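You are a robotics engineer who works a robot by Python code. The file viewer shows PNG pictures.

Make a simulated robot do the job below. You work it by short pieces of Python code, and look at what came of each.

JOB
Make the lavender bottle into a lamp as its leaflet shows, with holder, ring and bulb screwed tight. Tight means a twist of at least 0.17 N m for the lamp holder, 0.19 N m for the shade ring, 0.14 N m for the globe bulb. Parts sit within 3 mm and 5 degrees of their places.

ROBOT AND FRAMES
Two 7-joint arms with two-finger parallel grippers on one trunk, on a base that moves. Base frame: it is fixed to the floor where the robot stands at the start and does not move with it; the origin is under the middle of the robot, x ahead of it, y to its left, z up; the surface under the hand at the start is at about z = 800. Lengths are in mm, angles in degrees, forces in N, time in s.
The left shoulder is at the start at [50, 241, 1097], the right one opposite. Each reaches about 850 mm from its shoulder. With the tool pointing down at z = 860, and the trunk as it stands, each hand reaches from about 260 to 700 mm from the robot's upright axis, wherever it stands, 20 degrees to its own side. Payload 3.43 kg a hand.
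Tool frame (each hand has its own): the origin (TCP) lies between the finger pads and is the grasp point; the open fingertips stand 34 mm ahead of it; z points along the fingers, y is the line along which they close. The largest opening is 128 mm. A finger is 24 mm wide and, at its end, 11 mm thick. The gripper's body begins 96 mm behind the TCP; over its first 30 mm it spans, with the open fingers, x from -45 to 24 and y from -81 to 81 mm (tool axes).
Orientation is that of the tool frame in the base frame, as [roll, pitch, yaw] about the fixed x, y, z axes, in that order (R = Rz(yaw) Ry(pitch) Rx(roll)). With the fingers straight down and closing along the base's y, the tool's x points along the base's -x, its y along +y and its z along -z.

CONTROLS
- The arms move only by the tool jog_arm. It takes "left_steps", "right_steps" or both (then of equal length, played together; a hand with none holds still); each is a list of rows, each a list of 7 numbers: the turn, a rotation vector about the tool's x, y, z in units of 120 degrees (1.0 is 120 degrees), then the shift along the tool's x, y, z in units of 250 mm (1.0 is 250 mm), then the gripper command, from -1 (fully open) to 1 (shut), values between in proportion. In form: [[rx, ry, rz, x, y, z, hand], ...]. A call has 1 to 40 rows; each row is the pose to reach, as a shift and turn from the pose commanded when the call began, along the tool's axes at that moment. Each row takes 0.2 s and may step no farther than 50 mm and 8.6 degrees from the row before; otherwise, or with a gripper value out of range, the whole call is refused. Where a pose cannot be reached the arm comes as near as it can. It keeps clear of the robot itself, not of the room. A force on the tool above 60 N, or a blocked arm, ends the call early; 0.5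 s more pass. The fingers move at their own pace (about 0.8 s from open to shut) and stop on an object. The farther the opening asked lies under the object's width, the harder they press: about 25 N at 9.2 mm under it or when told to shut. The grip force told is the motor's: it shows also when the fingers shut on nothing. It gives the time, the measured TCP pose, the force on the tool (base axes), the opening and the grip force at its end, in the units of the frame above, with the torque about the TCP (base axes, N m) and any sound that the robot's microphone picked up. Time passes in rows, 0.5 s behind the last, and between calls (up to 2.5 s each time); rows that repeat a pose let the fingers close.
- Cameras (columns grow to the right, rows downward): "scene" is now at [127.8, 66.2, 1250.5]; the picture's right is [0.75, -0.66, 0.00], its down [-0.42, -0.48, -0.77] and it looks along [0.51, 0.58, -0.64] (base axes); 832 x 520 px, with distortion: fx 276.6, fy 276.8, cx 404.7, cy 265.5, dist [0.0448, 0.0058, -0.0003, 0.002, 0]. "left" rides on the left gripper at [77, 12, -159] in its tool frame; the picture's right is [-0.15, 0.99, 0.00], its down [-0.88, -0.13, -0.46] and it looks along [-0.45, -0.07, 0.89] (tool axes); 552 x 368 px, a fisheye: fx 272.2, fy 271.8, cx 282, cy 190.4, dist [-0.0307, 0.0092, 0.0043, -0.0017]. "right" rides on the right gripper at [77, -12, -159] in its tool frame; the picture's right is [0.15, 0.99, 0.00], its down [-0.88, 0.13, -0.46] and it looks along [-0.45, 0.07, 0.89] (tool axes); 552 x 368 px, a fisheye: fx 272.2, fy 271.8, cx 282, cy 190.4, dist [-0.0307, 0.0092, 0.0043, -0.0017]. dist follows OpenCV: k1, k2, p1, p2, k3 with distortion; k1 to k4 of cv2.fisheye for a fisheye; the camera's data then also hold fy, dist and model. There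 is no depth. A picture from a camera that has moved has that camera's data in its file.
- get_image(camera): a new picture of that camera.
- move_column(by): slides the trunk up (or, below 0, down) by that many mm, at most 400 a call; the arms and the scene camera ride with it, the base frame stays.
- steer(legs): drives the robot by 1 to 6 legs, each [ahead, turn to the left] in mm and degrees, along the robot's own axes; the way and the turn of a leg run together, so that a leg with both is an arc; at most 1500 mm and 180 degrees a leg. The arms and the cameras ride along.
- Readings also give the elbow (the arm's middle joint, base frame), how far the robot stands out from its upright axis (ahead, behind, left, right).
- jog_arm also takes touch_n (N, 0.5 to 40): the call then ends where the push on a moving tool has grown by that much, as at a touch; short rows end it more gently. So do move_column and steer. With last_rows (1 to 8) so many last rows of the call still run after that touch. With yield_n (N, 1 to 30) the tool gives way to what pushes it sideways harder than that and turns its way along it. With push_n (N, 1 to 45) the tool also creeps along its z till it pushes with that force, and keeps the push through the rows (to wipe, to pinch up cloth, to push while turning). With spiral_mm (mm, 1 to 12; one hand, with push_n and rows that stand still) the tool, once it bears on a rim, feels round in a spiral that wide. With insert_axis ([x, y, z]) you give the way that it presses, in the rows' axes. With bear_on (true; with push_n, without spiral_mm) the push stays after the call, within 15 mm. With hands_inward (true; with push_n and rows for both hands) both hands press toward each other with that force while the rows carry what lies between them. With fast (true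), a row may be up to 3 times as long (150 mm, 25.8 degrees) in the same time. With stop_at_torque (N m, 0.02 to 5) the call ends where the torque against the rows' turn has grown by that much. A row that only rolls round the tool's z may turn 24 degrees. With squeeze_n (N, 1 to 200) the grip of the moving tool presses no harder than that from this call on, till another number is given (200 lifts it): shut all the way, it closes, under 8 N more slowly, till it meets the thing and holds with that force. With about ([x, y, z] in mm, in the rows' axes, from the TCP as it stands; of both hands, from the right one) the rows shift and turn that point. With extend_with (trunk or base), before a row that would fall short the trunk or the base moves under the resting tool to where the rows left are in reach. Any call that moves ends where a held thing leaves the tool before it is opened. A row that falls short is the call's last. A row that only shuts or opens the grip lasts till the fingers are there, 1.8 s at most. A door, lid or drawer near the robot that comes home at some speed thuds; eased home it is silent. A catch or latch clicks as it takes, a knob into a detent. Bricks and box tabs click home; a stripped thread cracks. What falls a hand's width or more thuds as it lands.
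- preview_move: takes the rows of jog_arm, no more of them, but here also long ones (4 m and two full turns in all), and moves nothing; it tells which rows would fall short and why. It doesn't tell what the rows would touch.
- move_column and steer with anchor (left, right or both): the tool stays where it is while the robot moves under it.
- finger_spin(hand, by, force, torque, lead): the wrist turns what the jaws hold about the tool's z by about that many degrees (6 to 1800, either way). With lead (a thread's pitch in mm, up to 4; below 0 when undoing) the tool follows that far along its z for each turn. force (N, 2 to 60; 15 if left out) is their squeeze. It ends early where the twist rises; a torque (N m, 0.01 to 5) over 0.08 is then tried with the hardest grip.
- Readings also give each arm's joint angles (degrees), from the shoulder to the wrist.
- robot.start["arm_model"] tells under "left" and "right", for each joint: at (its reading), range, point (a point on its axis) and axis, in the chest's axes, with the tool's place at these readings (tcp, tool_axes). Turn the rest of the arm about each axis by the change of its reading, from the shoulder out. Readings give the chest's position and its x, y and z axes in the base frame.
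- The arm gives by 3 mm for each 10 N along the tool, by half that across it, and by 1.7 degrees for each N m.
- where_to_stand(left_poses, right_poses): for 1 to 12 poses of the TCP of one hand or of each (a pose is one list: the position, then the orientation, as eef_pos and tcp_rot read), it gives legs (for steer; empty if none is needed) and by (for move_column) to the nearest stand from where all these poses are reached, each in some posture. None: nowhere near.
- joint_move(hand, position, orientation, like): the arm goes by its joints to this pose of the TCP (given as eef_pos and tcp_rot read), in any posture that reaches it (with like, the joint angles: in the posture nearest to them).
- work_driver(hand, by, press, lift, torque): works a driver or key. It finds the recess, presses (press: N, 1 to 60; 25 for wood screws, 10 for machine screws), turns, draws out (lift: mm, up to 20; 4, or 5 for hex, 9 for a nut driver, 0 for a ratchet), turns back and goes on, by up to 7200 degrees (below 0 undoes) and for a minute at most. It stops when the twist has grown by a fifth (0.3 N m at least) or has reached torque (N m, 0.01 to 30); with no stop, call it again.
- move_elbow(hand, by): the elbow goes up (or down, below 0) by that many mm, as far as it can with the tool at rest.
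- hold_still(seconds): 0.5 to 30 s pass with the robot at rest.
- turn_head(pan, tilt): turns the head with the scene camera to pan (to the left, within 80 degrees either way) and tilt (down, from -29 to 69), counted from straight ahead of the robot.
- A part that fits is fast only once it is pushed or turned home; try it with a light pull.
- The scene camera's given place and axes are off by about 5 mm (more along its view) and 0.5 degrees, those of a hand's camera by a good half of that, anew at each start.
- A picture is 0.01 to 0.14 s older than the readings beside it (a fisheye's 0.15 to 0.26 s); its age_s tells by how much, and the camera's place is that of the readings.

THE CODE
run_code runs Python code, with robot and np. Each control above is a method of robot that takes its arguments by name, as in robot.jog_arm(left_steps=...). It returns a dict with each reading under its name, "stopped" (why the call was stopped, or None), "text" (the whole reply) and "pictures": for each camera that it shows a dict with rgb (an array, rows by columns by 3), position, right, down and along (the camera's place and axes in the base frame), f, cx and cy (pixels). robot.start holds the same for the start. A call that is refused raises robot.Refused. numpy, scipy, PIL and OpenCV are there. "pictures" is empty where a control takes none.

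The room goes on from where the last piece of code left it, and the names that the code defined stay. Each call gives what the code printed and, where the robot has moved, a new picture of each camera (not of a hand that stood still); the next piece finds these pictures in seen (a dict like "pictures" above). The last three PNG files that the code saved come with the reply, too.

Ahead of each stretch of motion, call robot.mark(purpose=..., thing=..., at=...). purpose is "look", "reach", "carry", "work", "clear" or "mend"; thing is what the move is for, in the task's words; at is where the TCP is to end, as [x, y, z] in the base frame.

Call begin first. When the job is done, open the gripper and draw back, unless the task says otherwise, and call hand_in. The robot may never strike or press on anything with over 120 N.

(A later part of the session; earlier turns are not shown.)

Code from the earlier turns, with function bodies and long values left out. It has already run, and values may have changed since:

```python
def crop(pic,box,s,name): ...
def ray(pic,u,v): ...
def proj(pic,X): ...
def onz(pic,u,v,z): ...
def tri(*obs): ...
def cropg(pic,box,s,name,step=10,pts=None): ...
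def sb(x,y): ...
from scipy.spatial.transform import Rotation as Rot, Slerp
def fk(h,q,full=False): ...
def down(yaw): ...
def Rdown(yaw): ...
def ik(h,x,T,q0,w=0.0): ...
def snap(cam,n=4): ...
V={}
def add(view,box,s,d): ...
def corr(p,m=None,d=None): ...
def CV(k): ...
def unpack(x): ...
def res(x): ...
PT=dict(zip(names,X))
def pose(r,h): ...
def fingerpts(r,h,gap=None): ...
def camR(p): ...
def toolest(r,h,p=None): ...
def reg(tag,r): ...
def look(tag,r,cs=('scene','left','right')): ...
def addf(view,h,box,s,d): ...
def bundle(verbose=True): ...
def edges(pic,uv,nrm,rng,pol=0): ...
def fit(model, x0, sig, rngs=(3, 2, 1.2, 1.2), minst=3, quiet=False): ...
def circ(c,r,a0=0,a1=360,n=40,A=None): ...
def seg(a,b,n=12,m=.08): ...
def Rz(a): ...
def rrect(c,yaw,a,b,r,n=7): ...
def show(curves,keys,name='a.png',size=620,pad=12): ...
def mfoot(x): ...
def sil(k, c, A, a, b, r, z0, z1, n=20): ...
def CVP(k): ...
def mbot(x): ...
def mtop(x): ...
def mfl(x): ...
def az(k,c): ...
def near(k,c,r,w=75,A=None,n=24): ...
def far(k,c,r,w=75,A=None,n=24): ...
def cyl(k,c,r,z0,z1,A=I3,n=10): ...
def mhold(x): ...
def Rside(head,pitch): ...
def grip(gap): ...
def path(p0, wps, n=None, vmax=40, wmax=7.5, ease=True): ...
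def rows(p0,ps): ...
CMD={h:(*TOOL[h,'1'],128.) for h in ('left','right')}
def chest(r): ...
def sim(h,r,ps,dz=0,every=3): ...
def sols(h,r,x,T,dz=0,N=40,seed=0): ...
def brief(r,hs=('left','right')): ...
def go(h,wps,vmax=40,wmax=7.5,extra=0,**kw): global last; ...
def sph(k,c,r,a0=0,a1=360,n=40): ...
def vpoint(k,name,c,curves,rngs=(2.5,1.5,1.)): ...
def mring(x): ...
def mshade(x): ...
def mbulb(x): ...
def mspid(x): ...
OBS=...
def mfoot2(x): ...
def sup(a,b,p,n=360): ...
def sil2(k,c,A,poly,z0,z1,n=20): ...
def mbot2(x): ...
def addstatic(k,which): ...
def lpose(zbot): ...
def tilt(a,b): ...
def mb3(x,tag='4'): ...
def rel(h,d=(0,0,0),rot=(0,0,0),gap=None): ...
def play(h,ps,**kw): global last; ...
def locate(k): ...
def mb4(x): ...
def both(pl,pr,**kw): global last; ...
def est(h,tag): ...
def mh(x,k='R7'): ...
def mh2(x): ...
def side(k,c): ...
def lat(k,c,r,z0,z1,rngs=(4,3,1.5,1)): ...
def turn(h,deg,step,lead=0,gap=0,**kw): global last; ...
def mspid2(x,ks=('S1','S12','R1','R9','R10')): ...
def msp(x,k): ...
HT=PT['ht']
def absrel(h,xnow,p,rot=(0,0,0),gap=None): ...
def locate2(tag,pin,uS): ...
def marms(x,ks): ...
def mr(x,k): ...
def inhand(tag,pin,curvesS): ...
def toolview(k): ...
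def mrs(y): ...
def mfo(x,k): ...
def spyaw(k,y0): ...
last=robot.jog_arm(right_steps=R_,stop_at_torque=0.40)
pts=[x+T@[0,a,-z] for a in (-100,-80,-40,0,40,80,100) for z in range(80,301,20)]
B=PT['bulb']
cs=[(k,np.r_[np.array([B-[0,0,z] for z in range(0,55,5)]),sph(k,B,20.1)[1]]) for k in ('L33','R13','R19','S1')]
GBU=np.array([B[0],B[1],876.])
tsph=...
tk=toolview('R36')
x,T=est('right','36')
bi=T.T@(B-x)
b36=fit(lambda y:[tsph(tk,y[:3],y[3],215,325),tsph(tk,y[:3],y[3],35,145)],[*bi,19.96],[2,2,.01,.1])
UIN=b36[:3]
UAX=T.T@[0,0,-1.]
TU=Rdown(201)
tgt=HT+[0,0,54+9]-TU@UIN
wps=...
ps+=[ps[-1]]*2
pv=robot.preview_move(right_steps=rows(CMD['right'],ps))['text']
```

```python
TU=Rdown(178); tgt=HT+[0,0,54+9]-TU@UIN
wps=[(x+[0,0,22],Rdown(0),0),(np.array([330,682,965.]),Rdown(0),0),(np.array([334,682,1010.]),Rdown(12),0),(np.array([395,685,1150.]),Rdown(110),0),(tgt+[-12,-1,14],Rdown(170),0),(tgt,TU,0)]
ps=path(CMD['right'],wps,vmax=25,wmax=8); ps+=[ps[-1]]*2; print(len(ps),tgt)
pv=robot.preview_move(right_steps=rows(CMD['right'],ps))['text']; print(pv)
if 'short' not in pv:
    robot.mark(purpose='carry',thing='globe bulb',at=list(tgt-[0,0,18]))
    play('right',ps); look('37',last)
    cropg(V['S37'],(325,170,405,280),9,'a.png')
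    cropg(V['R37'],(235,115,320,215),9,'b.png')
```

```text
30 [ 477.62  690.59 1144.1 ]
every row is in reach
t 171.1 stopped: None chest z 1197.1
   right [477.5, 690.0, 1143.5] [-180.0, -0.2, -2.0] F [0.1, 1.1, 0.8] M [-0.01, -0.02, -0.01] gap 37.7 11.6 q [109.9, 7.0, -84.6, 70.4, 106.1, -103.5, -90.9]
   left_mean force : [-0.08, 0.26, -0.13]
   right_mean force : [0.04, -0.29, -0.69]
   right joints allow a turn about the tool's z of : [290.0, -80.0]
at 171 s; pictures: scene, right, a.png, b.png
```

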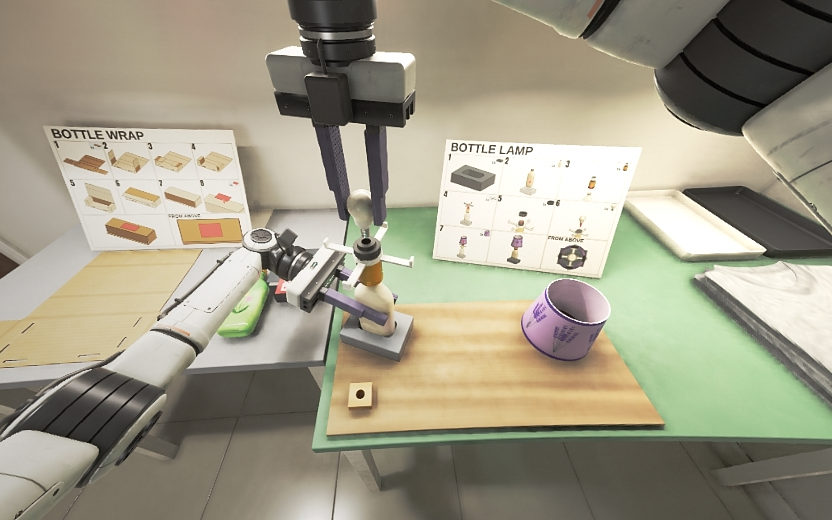

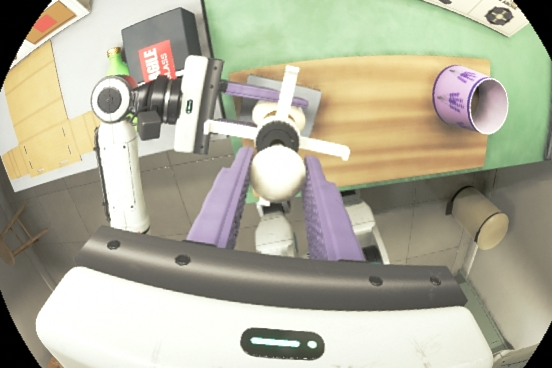

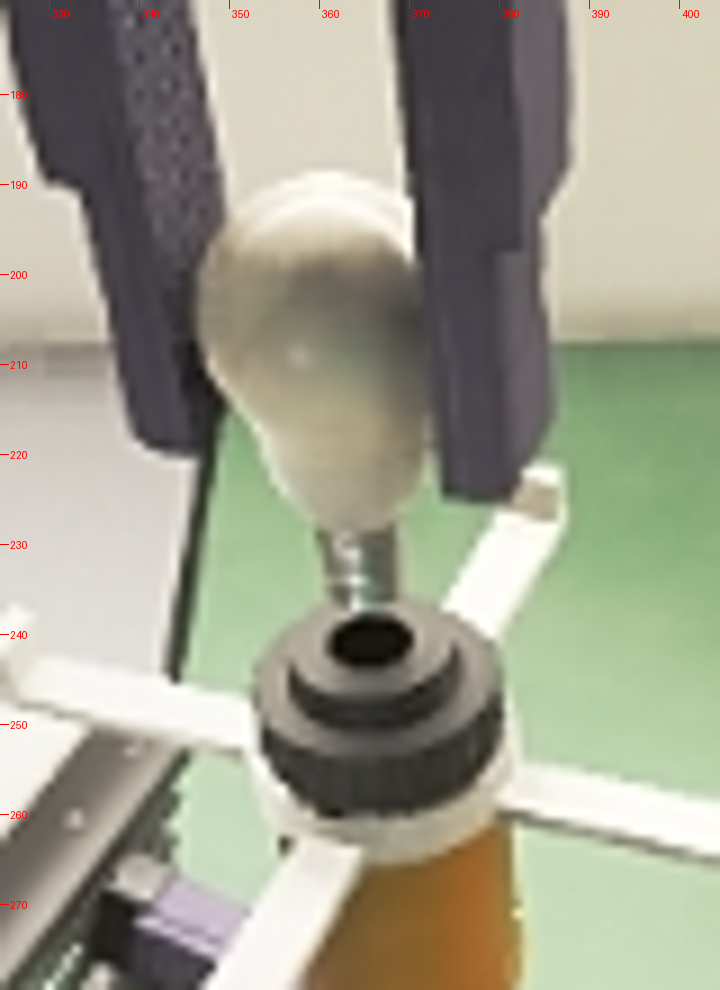

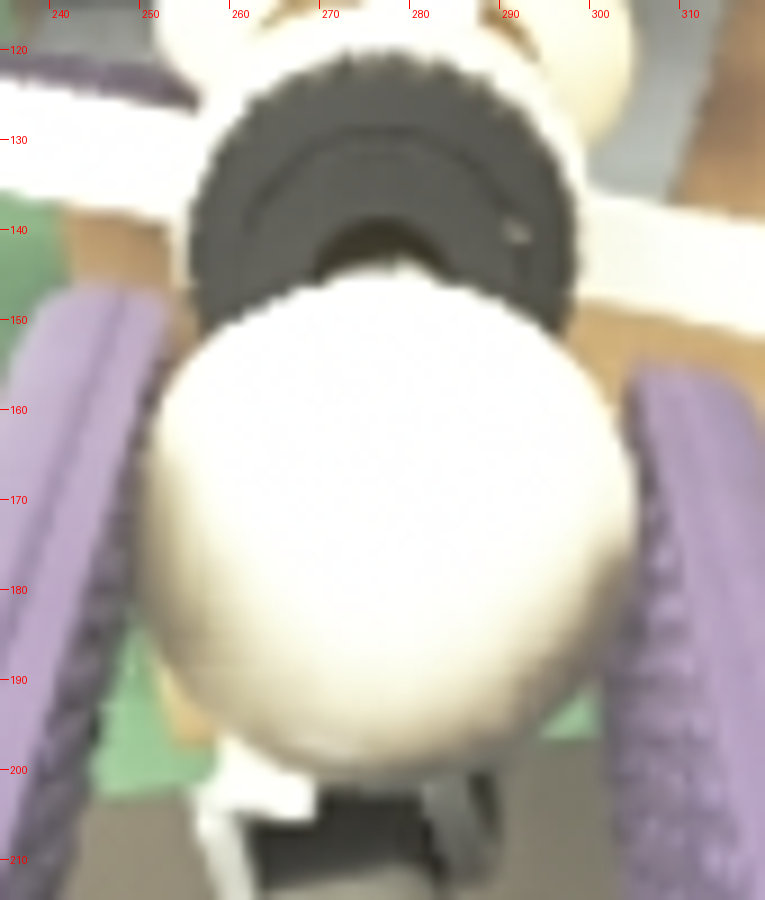

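```python
print('spider',spyaw('S37',85))
print(vpoint('S37','ht',HT,[circ(HT,7.0)])); print(vpoint('R37','ht',HT,[near('R37',HT,7.0,70)[1],near('R37',[HT[0],HT[1],1047.2],20.7,60)[1],near('R37',[HT[0],HT[1],1060.3],20.7,100,n=40)[1][:7],near('R37',[HT[0],HT[1],1060.3],20.7,100,n=40)[1][-7:]]))
x,T=est('right','37'); sc=x+T@UIN
print(vpoint('S37','tmp',sc,[sph('S37',sc,20.0,55,205)[1]])); uS=np.array(OBS.pop()[2:])
locate2('37',UIN,uS); x,T=est('right','37'); sc=x+T@UIN; ax=T@UAX; print(sc,ax*57.3,'D globe',HT-sc,'D cap',HT-(sc+ax*54))
s,o,c=lat('S37',sc,6.3,-52,-42,(1.5,1)); print(s,o,(HT-c)@s)
cs=[]
for k in ('S37','R37'): cs+=[sph(k,sc,20),(k,circ(HT,7)),(k,circ(sc+ax*53,6.3)),near(k,[HT[0],HT[1],1047.2],20.7,60)]
show(cs,['S37','R37'],size=750,pad=8)
```

```text
spider 85.2056164456891
[-0.2  0.1]
[0.1 1.4]
[ 0.1 -0.2]
S37 [ 0.06 -0.07  0.04 -0.   -0.01 -0.01]
R37 [ 0.95  0.16 -0.33  0.02 -0.05 -0.  ] [-0.24 -0.36 -0.31  0.02  1.59  0.26 -0.47  0.22 -0.66 -0.03]
[ 478.48  689.43 1129.71] [  0.11   0.26 -57.3 ] D globe [ -0.13   1.22 -62.61] D cap [-0.23  0.98 -8.61]
[ 0.39 -0.92  0.  ] [-1.11  5.83] -0.06537047496919193
at 171 s; pictures: a.png
```

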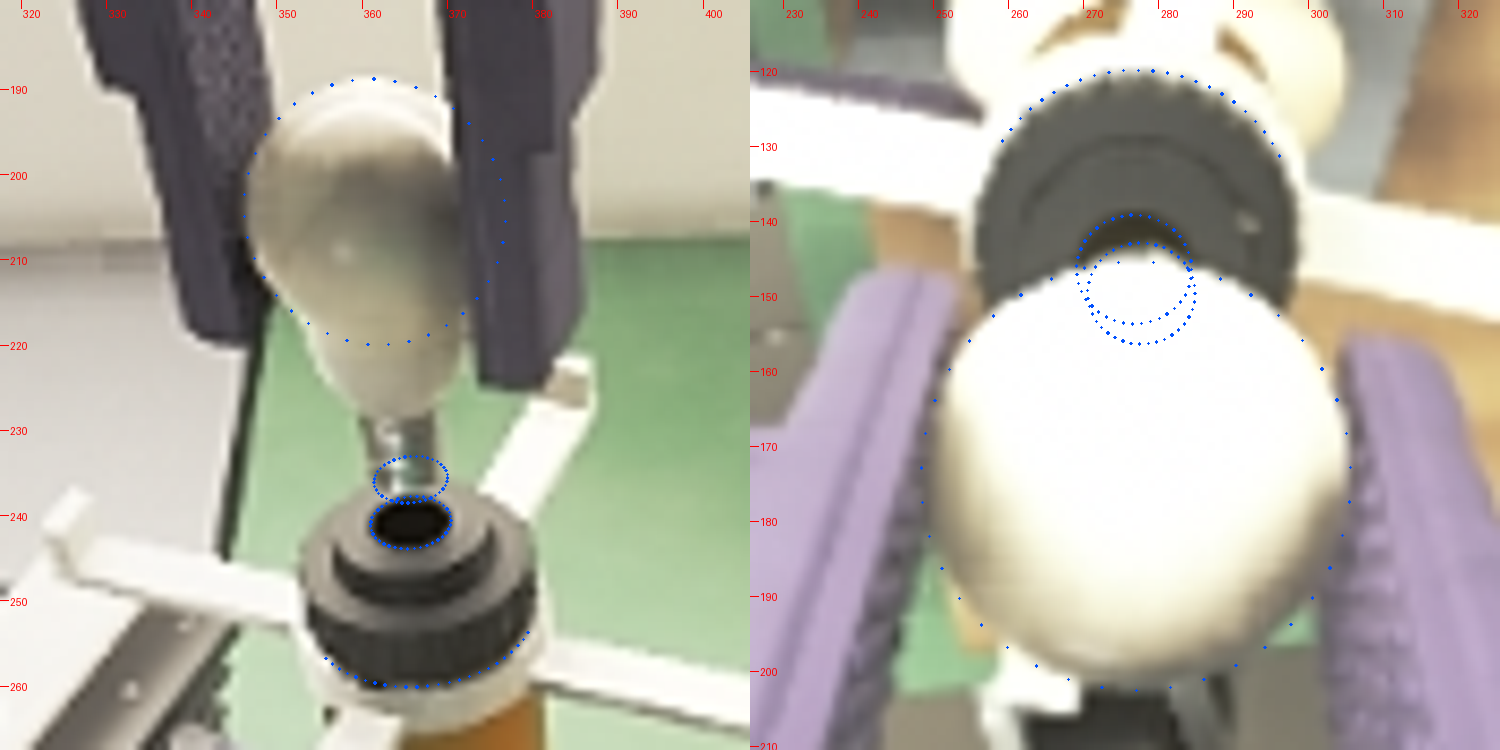

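```python
robot.mark(purpose='carry',thing='globe bulb',at=list(x+[0,.5,-19]))
play('right',[rel('right',(0.1,.5,dz)) for dz in (-2.5,-5,-7.5,-9,-10.5,-12,-13.5,-15,-16.5,-18,-19.5,-21,-22.5,-24,-25.5)],touch_n=3)
look('38',last)
x,T=est('right','38'); print(x+T@UIN)
cropg(V['S38'],(325,170,405,280),9,'a.png')
```

```text
t 174.2 stopped: stopped in row 13 (right hand): the force on the tool changed by as much as was asked; the commanded pose now lies on the row's line, as far along as the tool got chest z 1197.1
   right [477.5, 689.7, 1125.3] [179.9, -0.1, -2.0] F [0.1, -0.4, 0.9] M [-0.01, 0.01, 0.01] gap 37.7 12.0 q [107.9, 7.5, -85.1, 72.4, 104.8, -102.0, -89.9]
   right joints allow a turn about the tool's z of : [290.0, -80.0]
   stopped in row 13 (right hand) : the force on the tool changed by as much as was asked; the commanded pose now lies on the row's line, as far along as the tool got
[ 477.98  689.44 1111.6 ]
at 174 s; pictures: scene, right, a.png
```

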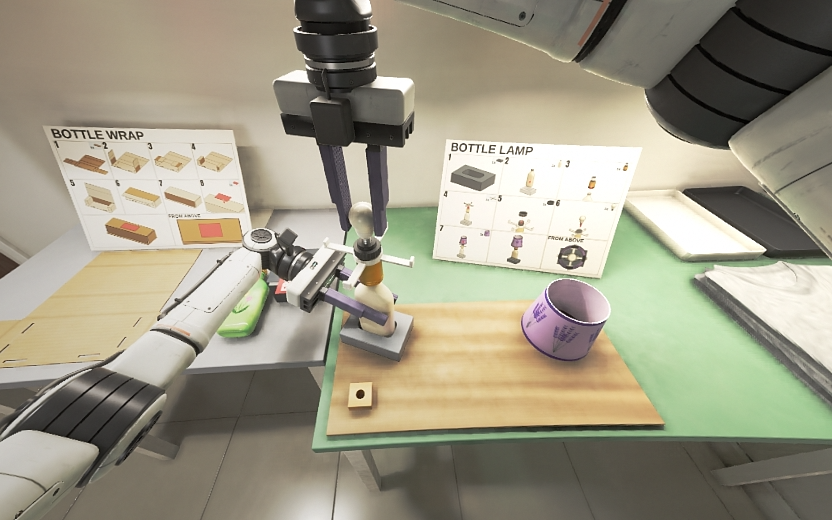

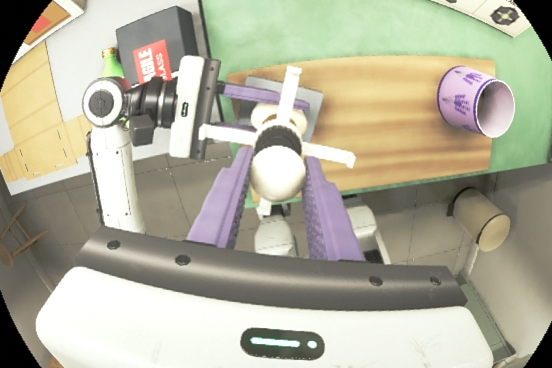

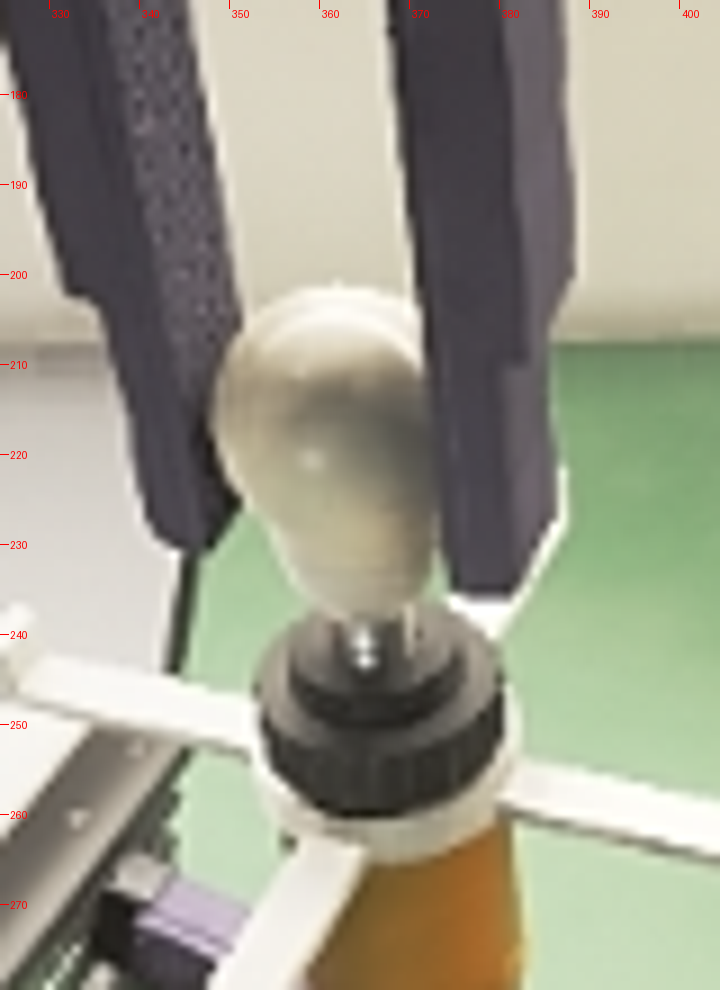

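```python
def bulbz(k,z0,a0=55,a1=205):
    s=side(k,HT); o=fit(lambda y:[sph(k,np.array([HT[0],HT[1],y[0]])+s*y[1],20.0,a0,a1)],[z0,0],[4,3],quiet=True); return o
print(bulbz('S38',1111.6))
robot.mark(purpose='work',thing='globe bulb',at=[HT[0],HT[1],1122])
turn('right',255,15,push_n=3.5,stop_at_torque=0.09,about=[.6,0.,0.])
look('39',last); x,T=est('right','39'); print(x,x+T@UIN)
cropg(V['S39'],(325,170,405,280),8,'a.png')
```

```text
[1111.03    0.62]
t 178.1 stopped: None chest z 1197.1
   left [477.5, 690.7, 915.3] [179.9, -73.2, -97.1] F [0.7, 1.5, -1.0] M [-0.06, -0.09, -0.05] gap 38.2 24.7 q [50.6, 10.7, -39.5, 46.9, 108.3, -97.5, 84.9]
   right [478.5, 689.2, 1124.2] [179.9, 0.0, 103.1] F [1.0, -0.5, 4.4] M [0.02, -0.02, 0.04] gap 37.7 11.2 q [114.5, 7.7, -95.5, 72.4, 113.7, -95.3, 162.4]
   right joints allow a turn about the tool's z of : [10.0, -330.0]
[ 477.87  689.62 1123.58] [ 477.63  690.32 1109.59]
at 178 s; pictures: scene, right, a.png
```

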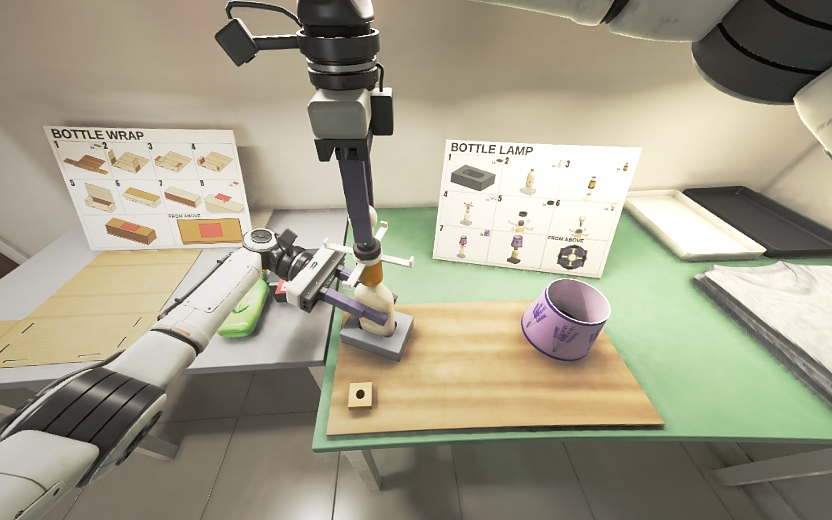

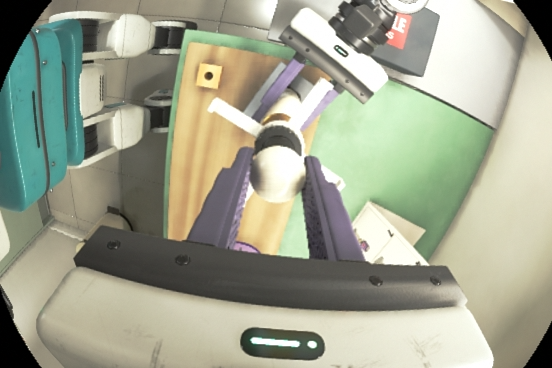

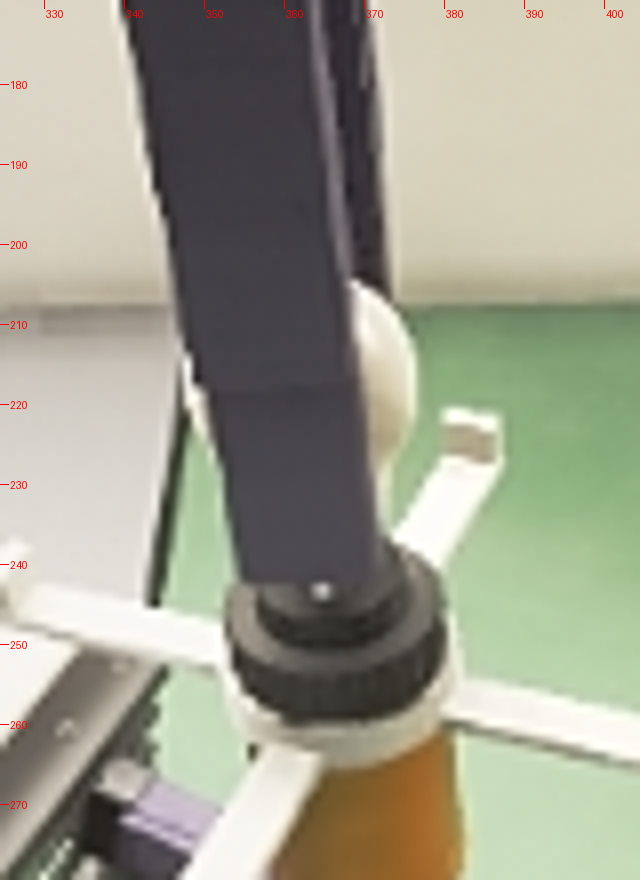

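```python
def windback(deg,dl=(0,0,0),sq=5.5):
    global last
    n=int(np.ceil(deg/23.5)); dl=np.array(dl,float)
    R_=[[0,0,0,0,0,dl[2]/250,grip(50)]]+[[0,0,-deg*(i+1)/n/120,*map(float,dl*np.array([(i+1)/n,(i+1)/n,1])/250),grip(50)] for i in range(n)]
    R_+=[R_[-1][:6]+[1]]
    last=robot.jog_arm(right_steps=R_,squeeze_n=sq); brief(last,('right',))
windback(282,(.5,0,-1.0))
look('40',last,('scene','right')); print(bulbz('S40',1109.3,40,140))
turn('right',282,15,lead=2.5,stop_at_torque=0.09)
look('41',last,('scene','right')); print(est('right','41')[0])
```

```text
t 182.5 stopped: None chest z 1198.2
   right [478.4, 689.7, 1123.1] [179.9, 0.2, 25.0] F [0.4, -0.7, 1.4] M [-0.01, -0.02, -0.04] gap 38.2 6.7 q [106.5, 7.3, -83.6, 71.9, 103.4, -103.1, -117.1]
   right joints allow a turn about the tool's z of : [310.0, -50.0]
[1109.3    -0.23]
t 187.5 stopped: None chest z 1198.0
   left [477.6, 690.7, 915.4] [179.9, -73.1, -97.0] F [0.0, -0.2, 1.0] M [0.13, -0.05, 0.04] gap 38.2 25.1 q [50.5, 10.7, -39.5, 47.1, 108.2, -97.4, 85.1]
   right [478.2, 689.7, 1121.8] [-180.0, -0.1, 103.1] F [-0.1, -0.5, -0.4] M [0.01, -0.02, -0.03] gap 38.2 6.4 q [124.4, 5.3, -111.3, 72.6, 127.9, -85.7, 157.0]
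   right joints allow a turn about the tool's z of : [30.0, -330.0]
[ 478.11  689.92 1121.02]
at 187 s; pictures: scene
```

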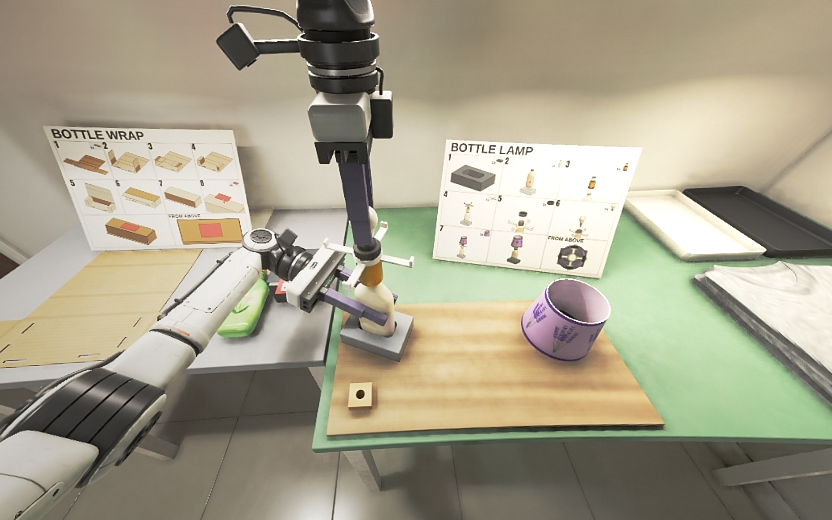

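```python
windback(258)
look('42',last,('scene','right')); print(bulbz('S42',1107.5,40,140))
turn('right',256,8,lead=2.5,stop_at_torque=0.08)
look('43',last,('scene','right')); print(est('right','43')[0])
cropg(V['S42'],(325,170,405,280),8,'a.png')
```

```text
t 192.8 stopped: None chest z 1196.5
   right [477.4, 690.4, 1122.8] [-179.8, 0.0, 1.3] F [-0.8, 0.6, 1.9] M [0.03, 0.0, -0.05] gap 38.2 5.9 q [107.2, 7.7, -84.6, 72.3, 104.3, -102.1, -93.3]
   right joints allow a turn about the tool's z of : [290.0, -80.0]
[1107.18    0.55]
t 199.8 stopped: None chest z 1198.6
   left [477.6, 690.7, 915.4] [-179.5, -73.1, -97.3] F [-0.4, -0.7, -0.6] M [-0.08, -0.09, -0.06] gap 38.2 25.2 q [50.6, 10.7, -39.5, 46.9, 108.2, -97.5, 84.8]
   right [479.0, 691.0, 1120.1] [179.9, -0.1, 105.1] F [1.0, -0.6, 2.6] M [-0.01, -0.05, 0.04] gap 38.2 5.7 q [123.8, 5.5, -110.6, 72.8, 127.0, -86.0, 155.6]
   right joints allow a turn about the tool's z of : [30.0, -330.0]
[ 478.32  690.78 1119.96]
at 200 s; pictures: scene, a.png
```

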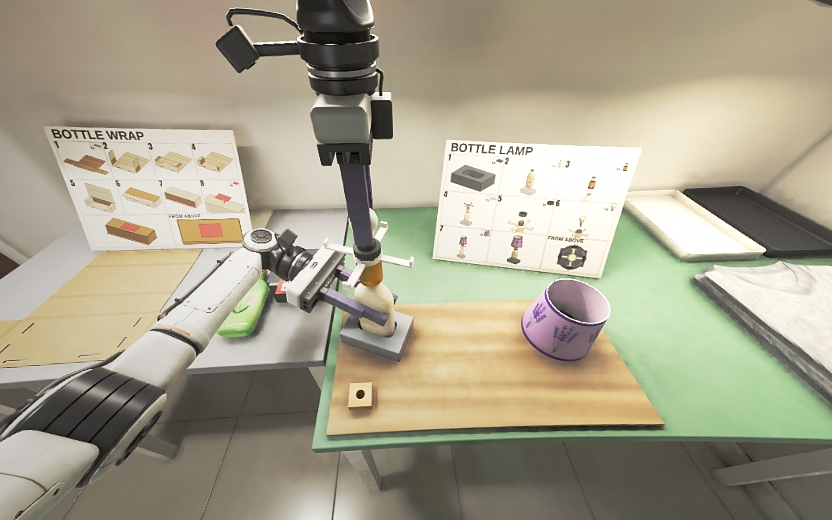

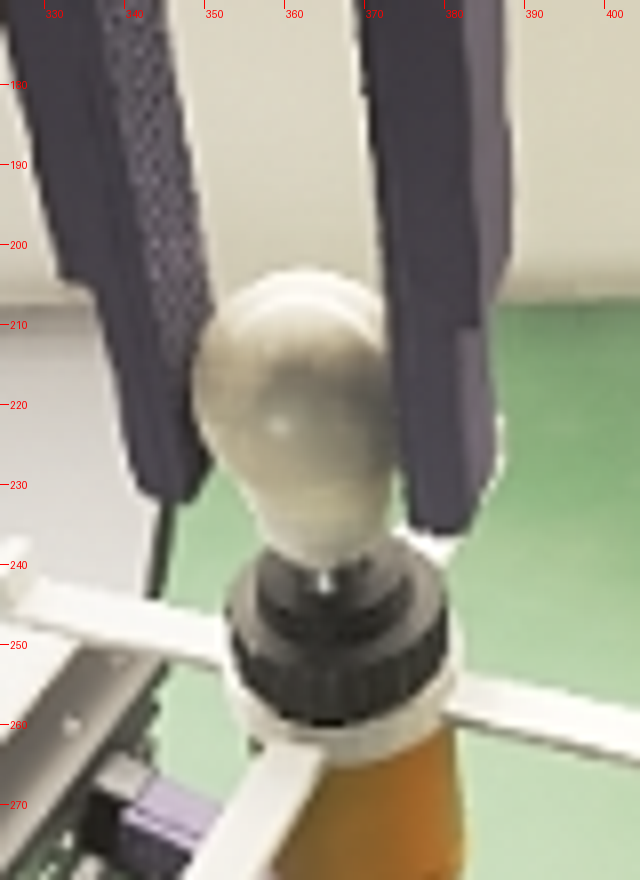

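```python
windback(115,sq=12)
look('44',last,('scene','right')); print(bulbz('S44',1105.5,40,140))
turn('right',114,3,lead=2.5,stop_at_torque=0.10)
look('45',last,('scene','right')); print(est('right','45')[0])
cropg(V['S44'],(325,170,405,280),8,'a.png')
```

```text
t 203.1 stopped: None chest z 1197.1
   right [479.2, 690.9, 1120.0] [179.9, -0.2, -140.0] F [-0.2, 0.2, 0.4] M [0.0, 0.06, 0.03] gap 37.7 12.3 q [114.3, 7.6, -95.8, 72.3, 113.7, -95.0, 45.3]
   right joints allow a turn about the tool's z of : [150.0, -220.0]
[1105.19    0.19]
t 211.0 stopped: None chest z 1197.4
   left [477.6, 690.4, 915.4] [-179.8, -72.9, -97.2] F [-1.0, -0.8, -0.8] M [0.11, -0.14, -0.05] gap 38.2 25.3 q [50.6, 10.7, -39.6, 46.9, 108.2, -97.5, 84.9]
   right [478.7, 690.0, 1118.8] [179.8, -0.3, 106.4] F [0.3, 0.5, 2.7] M [-0.05, 0.0, -0.01] gap 37.7 11.6 q [123.5, 5.7, -110.2, 73.0, 126.5, -86.0, 154.6]
   right joints allow a turn about the tool's z of : [30.0, -330.0]
[ 478.23  690.71 1118.94]
at 211 s; pictures: scene, a.png
```

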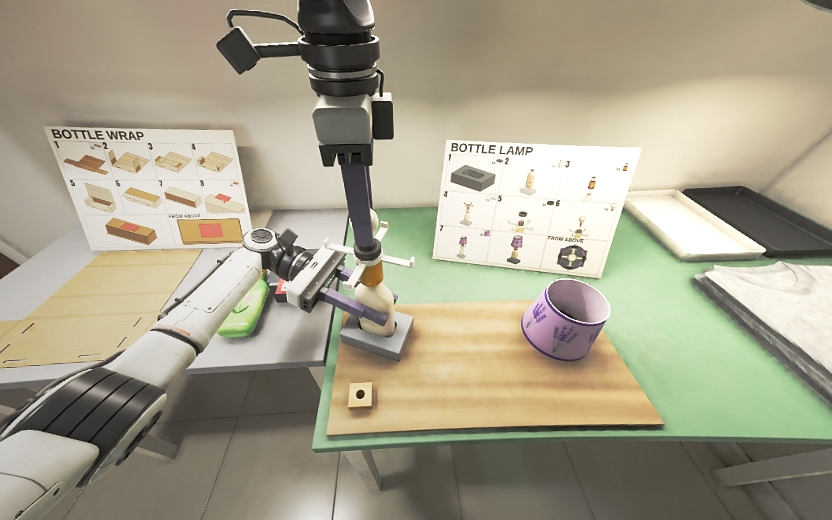

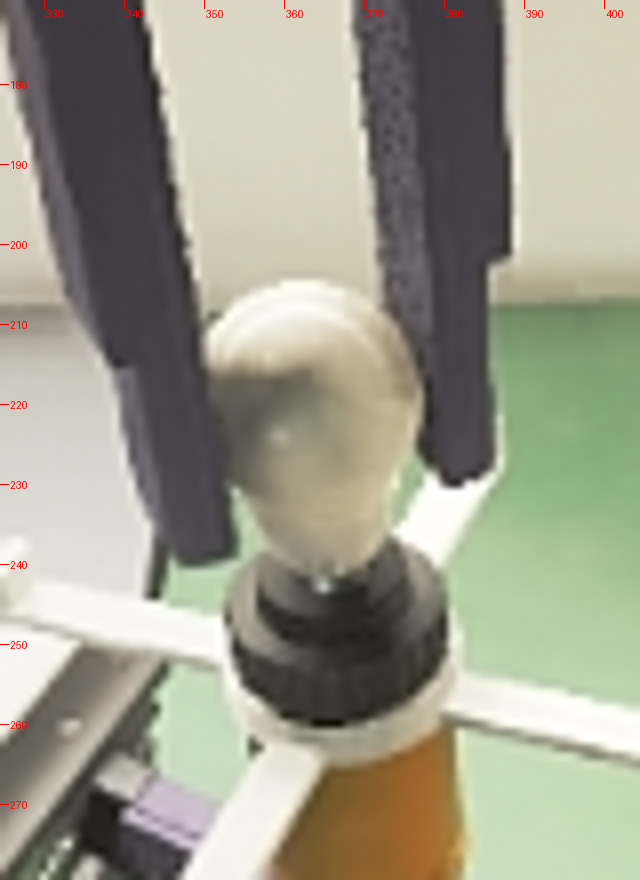

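```python
windback(260,(0,0,-.5),sq=6)
look('46',last,('scene','right')); print(bulbz('S46',1104.5,40,140))
turn('right',258,7,lead=2.7,stop_at_torque=0.09)
look('47',last,('scene','right')); print(est('right','47')[0], spyaw('S47',85))
cropg(V['S47'],(325,170,405,280),8,'a.png')
```

```text
t 215.5 stopped: None chest z 1196.9
   right [479.1, 691.0, 1119.4] [179.8, 0.0, 6.2] F [-0.2, -0.3, -0.1] M [0.04, -0.01, 0.0] gap 38.2 6.4 q [106.2, 7.5, -83.8, 72.5, 103.2, -102.6, -98.0]
   right joints allow a turn about the tool's z of : [290.0, -70.0]
[1104.22    0.28]
t 220.7 stopped: stopped in row 24 (right hand): the torque grew by the amount asked; the commanded pose is now the measured one chest z 1197.0
   left [477.8, 690.9, 915.4] [179.8, -73.1, -96.6] F [0.1, -0.1, 0.7] M [-0.02, -0.03, 0.09] gap 38.2 25.2 q [50.4, 10.8, -39.4, 47.2, 108.2, -97.3, 85.2]
   right [478.9, 690.5, 1116.9] [179.8, 0.1, -150.0] F [0.9, 0.0, 0.4] M [-0.03, 0.01, -0.09] gap 38.1 6.4 q [114.2, 7.8, -96.2, 72.9, 113.8, -94.2, 55.6]
   right joints allow a turn about the tool's z of : [140.0, -230.0]
   stopped in row 24 (right hand) : the torque grew by the amount asked; the commanded pose is now the measured one
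[ 477.11  690.93 1117.18] 85.54318731348235
at 221 s; pictures: scene, right, a.png
```

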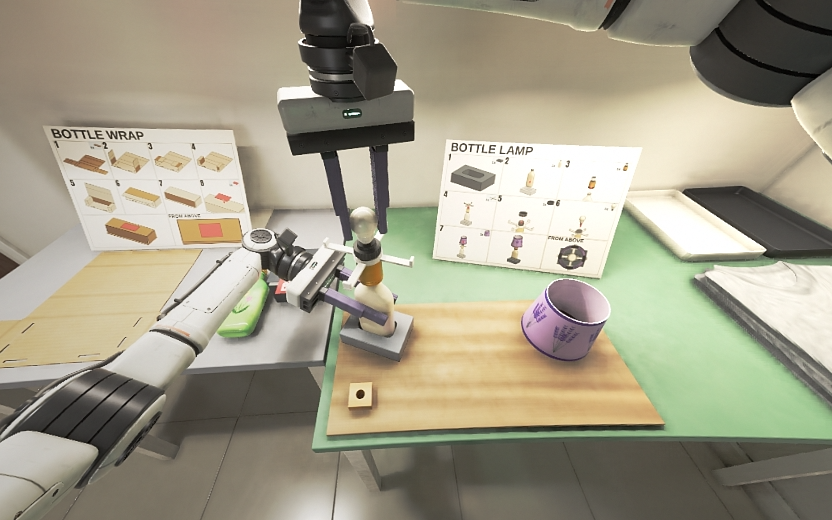

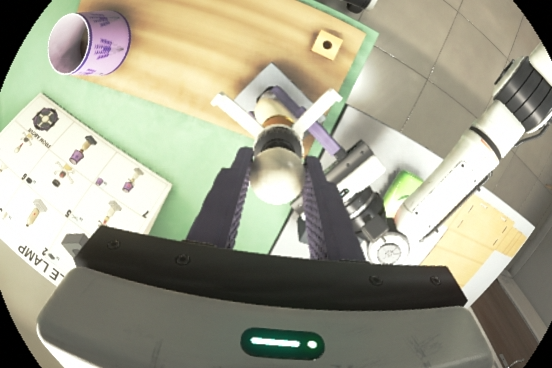

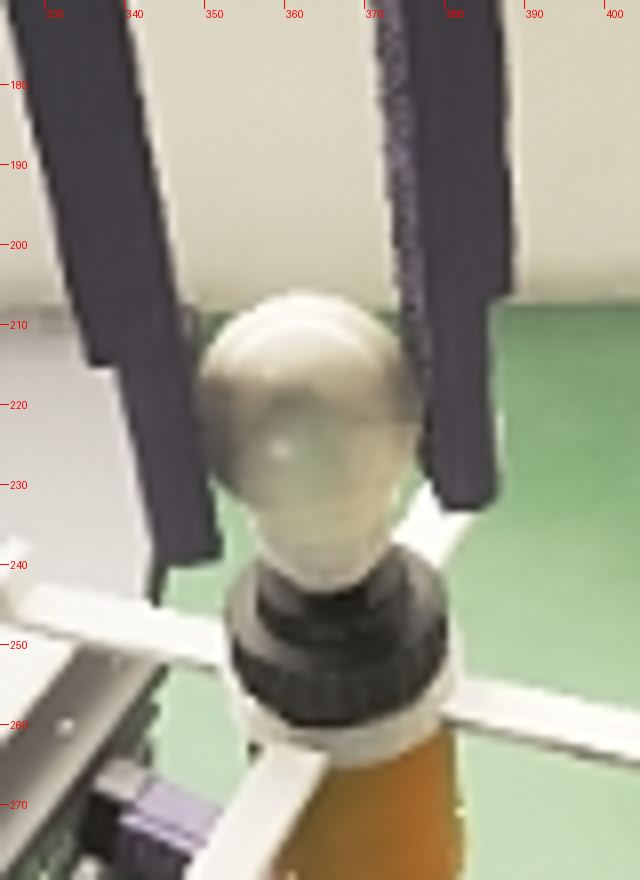

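```python
R_=[[0,0,a/120,0,0,0,1] for a in (.8,1.5,2.2,3,3.7,4.4,5,5)]
last=robot.jog_arm(right_steps=R_,stop_at_torque=0.38,squeeze_n=16); brief(last)
```

```text
t 222.4 stopped: None chest z 1197.0
   left [477.7, 690.9, 915.4] [-179.9, -73.1, -97.3] F [0.2, 0.3, -0.7] M [-0.02, -0.09, -0.08] gap 38.2 25.2 q [50.7, 10.6, -39.5, 46.6, 108.2, -97.7, 84.8]
   right [478.6, 690.6, 1116.8] [179.9, 0.1, -154.4] F [0.0, 0.3, 0.6] M [-0.01, 0.03, 0.21] gap 38.0 14.3 q [114.4, 7.7, -96.5, 72.9, 114.0, -94.1, 60.0]
   right joints allow a turn about the tool's z of : [130.0, -230.0]
at 222 s; pictures: scene, right
```

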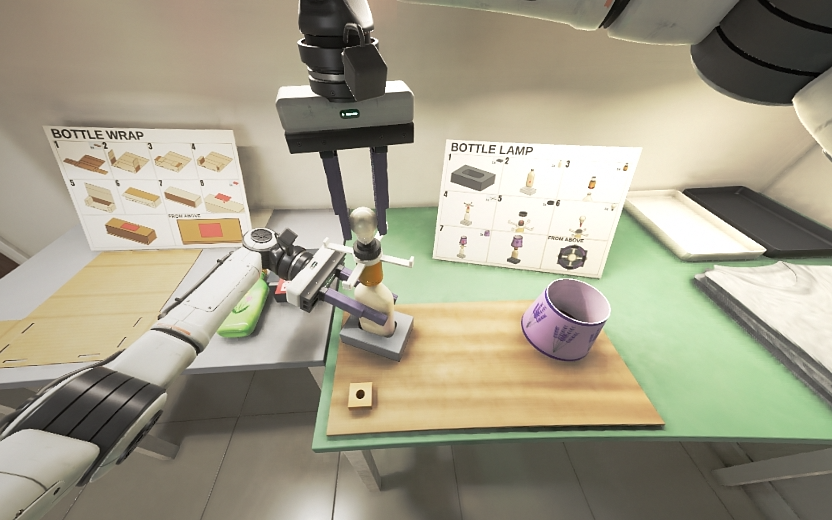

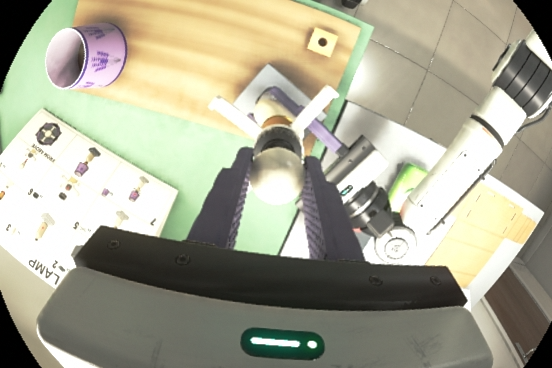

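```python
R_=[[0,0,a/120,0,0,0,1] for a in (.8,1.6,2.3,3,3)]
last=robot.jog_arm(right_steps=R_,stop_at_torque=0.2); brief(last)
```

```text
t 223.5 stopped: None chest z 1197.0
   left [477.7, 690.8, 915.3] [179.9, -73.2, -97.2] F [0.6, 0.4, -1.4] M [-0.04, -0.06, -0.16] gap 38.2 25.5 q [50.8, 10.5, -39.6, 46.4, 108.3, -97.8, 84.7]
   right [478.8, 690.7, 1116.8] [-179.9, 0.0, -157.3] F [-0.1, -0.5, -0.2] M [0.0, -0.03, 0.2] gap 38.0 14.4 q [114.5, 7.6, -96.7, 72.7, 114.2, -94.1, 62.9]
   right joints allow a turn about the tool's z of : [130.0, -240.0]
at 224 s; pictures: scene, right
```

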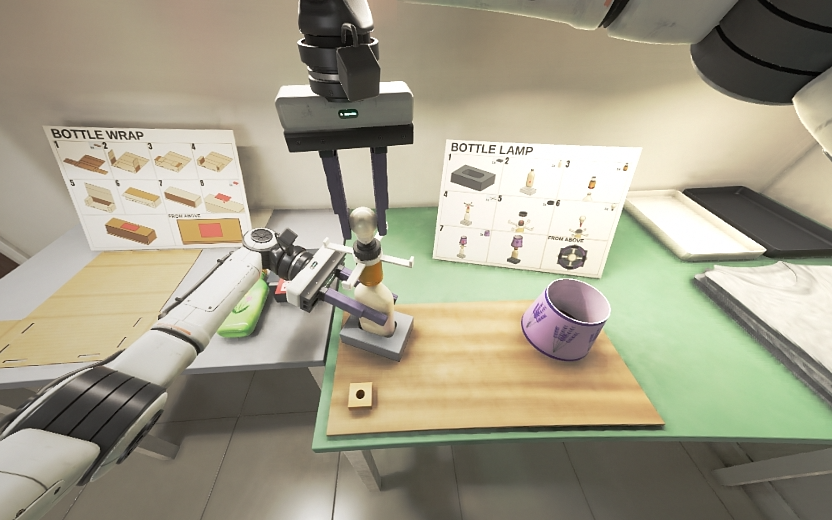

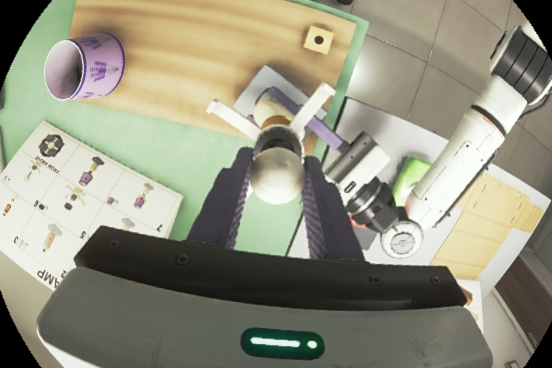

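```python
last=robot.jog_arm(right_steps=R_,stop_at_torque=0.2); brief(last)
look('48',last)
# shade: rim edges and bottom edge, from views taken at rest
def mshade2(x):
    c=x[:3]; out=[]
    for k in ('S1','S2','R1','R37','R22'):
        out+=[far(k,c,x[3],70),near(k,c,x[4],60),near(k,c,x[3],60),near(k,[x[0],x[1],808],x[5],65)]
    out+=[near('R21',[x[0],x[1],808],x[5],25),near('R14',[x[0],x[1],808],x[5],65),near('L33',[x[0],x[1],808],x[5],55),near('L33',c,x[3],55)]
    return out
SH2=fit(mshade2,[566.5,325.2,918,51.8,49.3,66],[2,2,2,1,1,2],rngs=(1.2,1,.8,.8))
show(mshade2(SH2),['S1','R37','R14','L33'],size=600)
cropg(V['R37'],(190,50,365,180),7,'b.png',pts=proj(CV('R37'),np.r_[circ([HT[0],HT[1],1053],67,n=200),circ([HT[0],HT[1],1053],72,n=200)]))
cropg(V['S2'],(435,215,620,285),8,'c.png')
```

```text
t 224.6 stopped: None chest z 1197.0
   left [477.7, 690.7, 915.4] [179.9, -73.1, -97.2] F [1.5, 1.0, -1.0] M [-0.03, -0.01, -0.16] gap 38.2 24.4 q [50.8, 10.5, -39.6, 46.4, 108.2, -97.8, 84.7]
   right [478.8, 690.4, 1116.8] [179.8, 0.0, -160.3] F [0.7, 0.8, 0.4] M [0.0, -0.03, 0.21] gap 38.0 13.9 q [114.6, 7.7, -96.8, 72.9, 114.3, -93.9, 65.7]
   right joints allow a turn about the tool's z of : [130.0, -240.0]
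fit [567.23 327.09 918.85  52.78  49.06  66.33] sd [0.1  0.1  0.12 0.06 0.1  0.1 ]
   res [('S1', 0.28), ('S1', 0.25), ('S1', 0.18), ('S1', 0.17), ('S2', 0.16), ('S2', 0.15), ('S2', 0.16), ('S2', 0.24), ('R1', 0.28), ('R1', 0.14), ('R1', 0.21), ('R1', 0.22), ('R37', 0.16), ('R37', 0.18), ('R37', 0.17), ('R37', 0.21), ('R22', 0.17), ('R22', 0.24), ('R22', 0.25), ('R22', 0.25), ('R21', 0.27), ('R14', 0.3), ('L33', 0.22), ('L33', 0.63)]
at 225 s; pictures: scene, a.png, b.png, c.png
```

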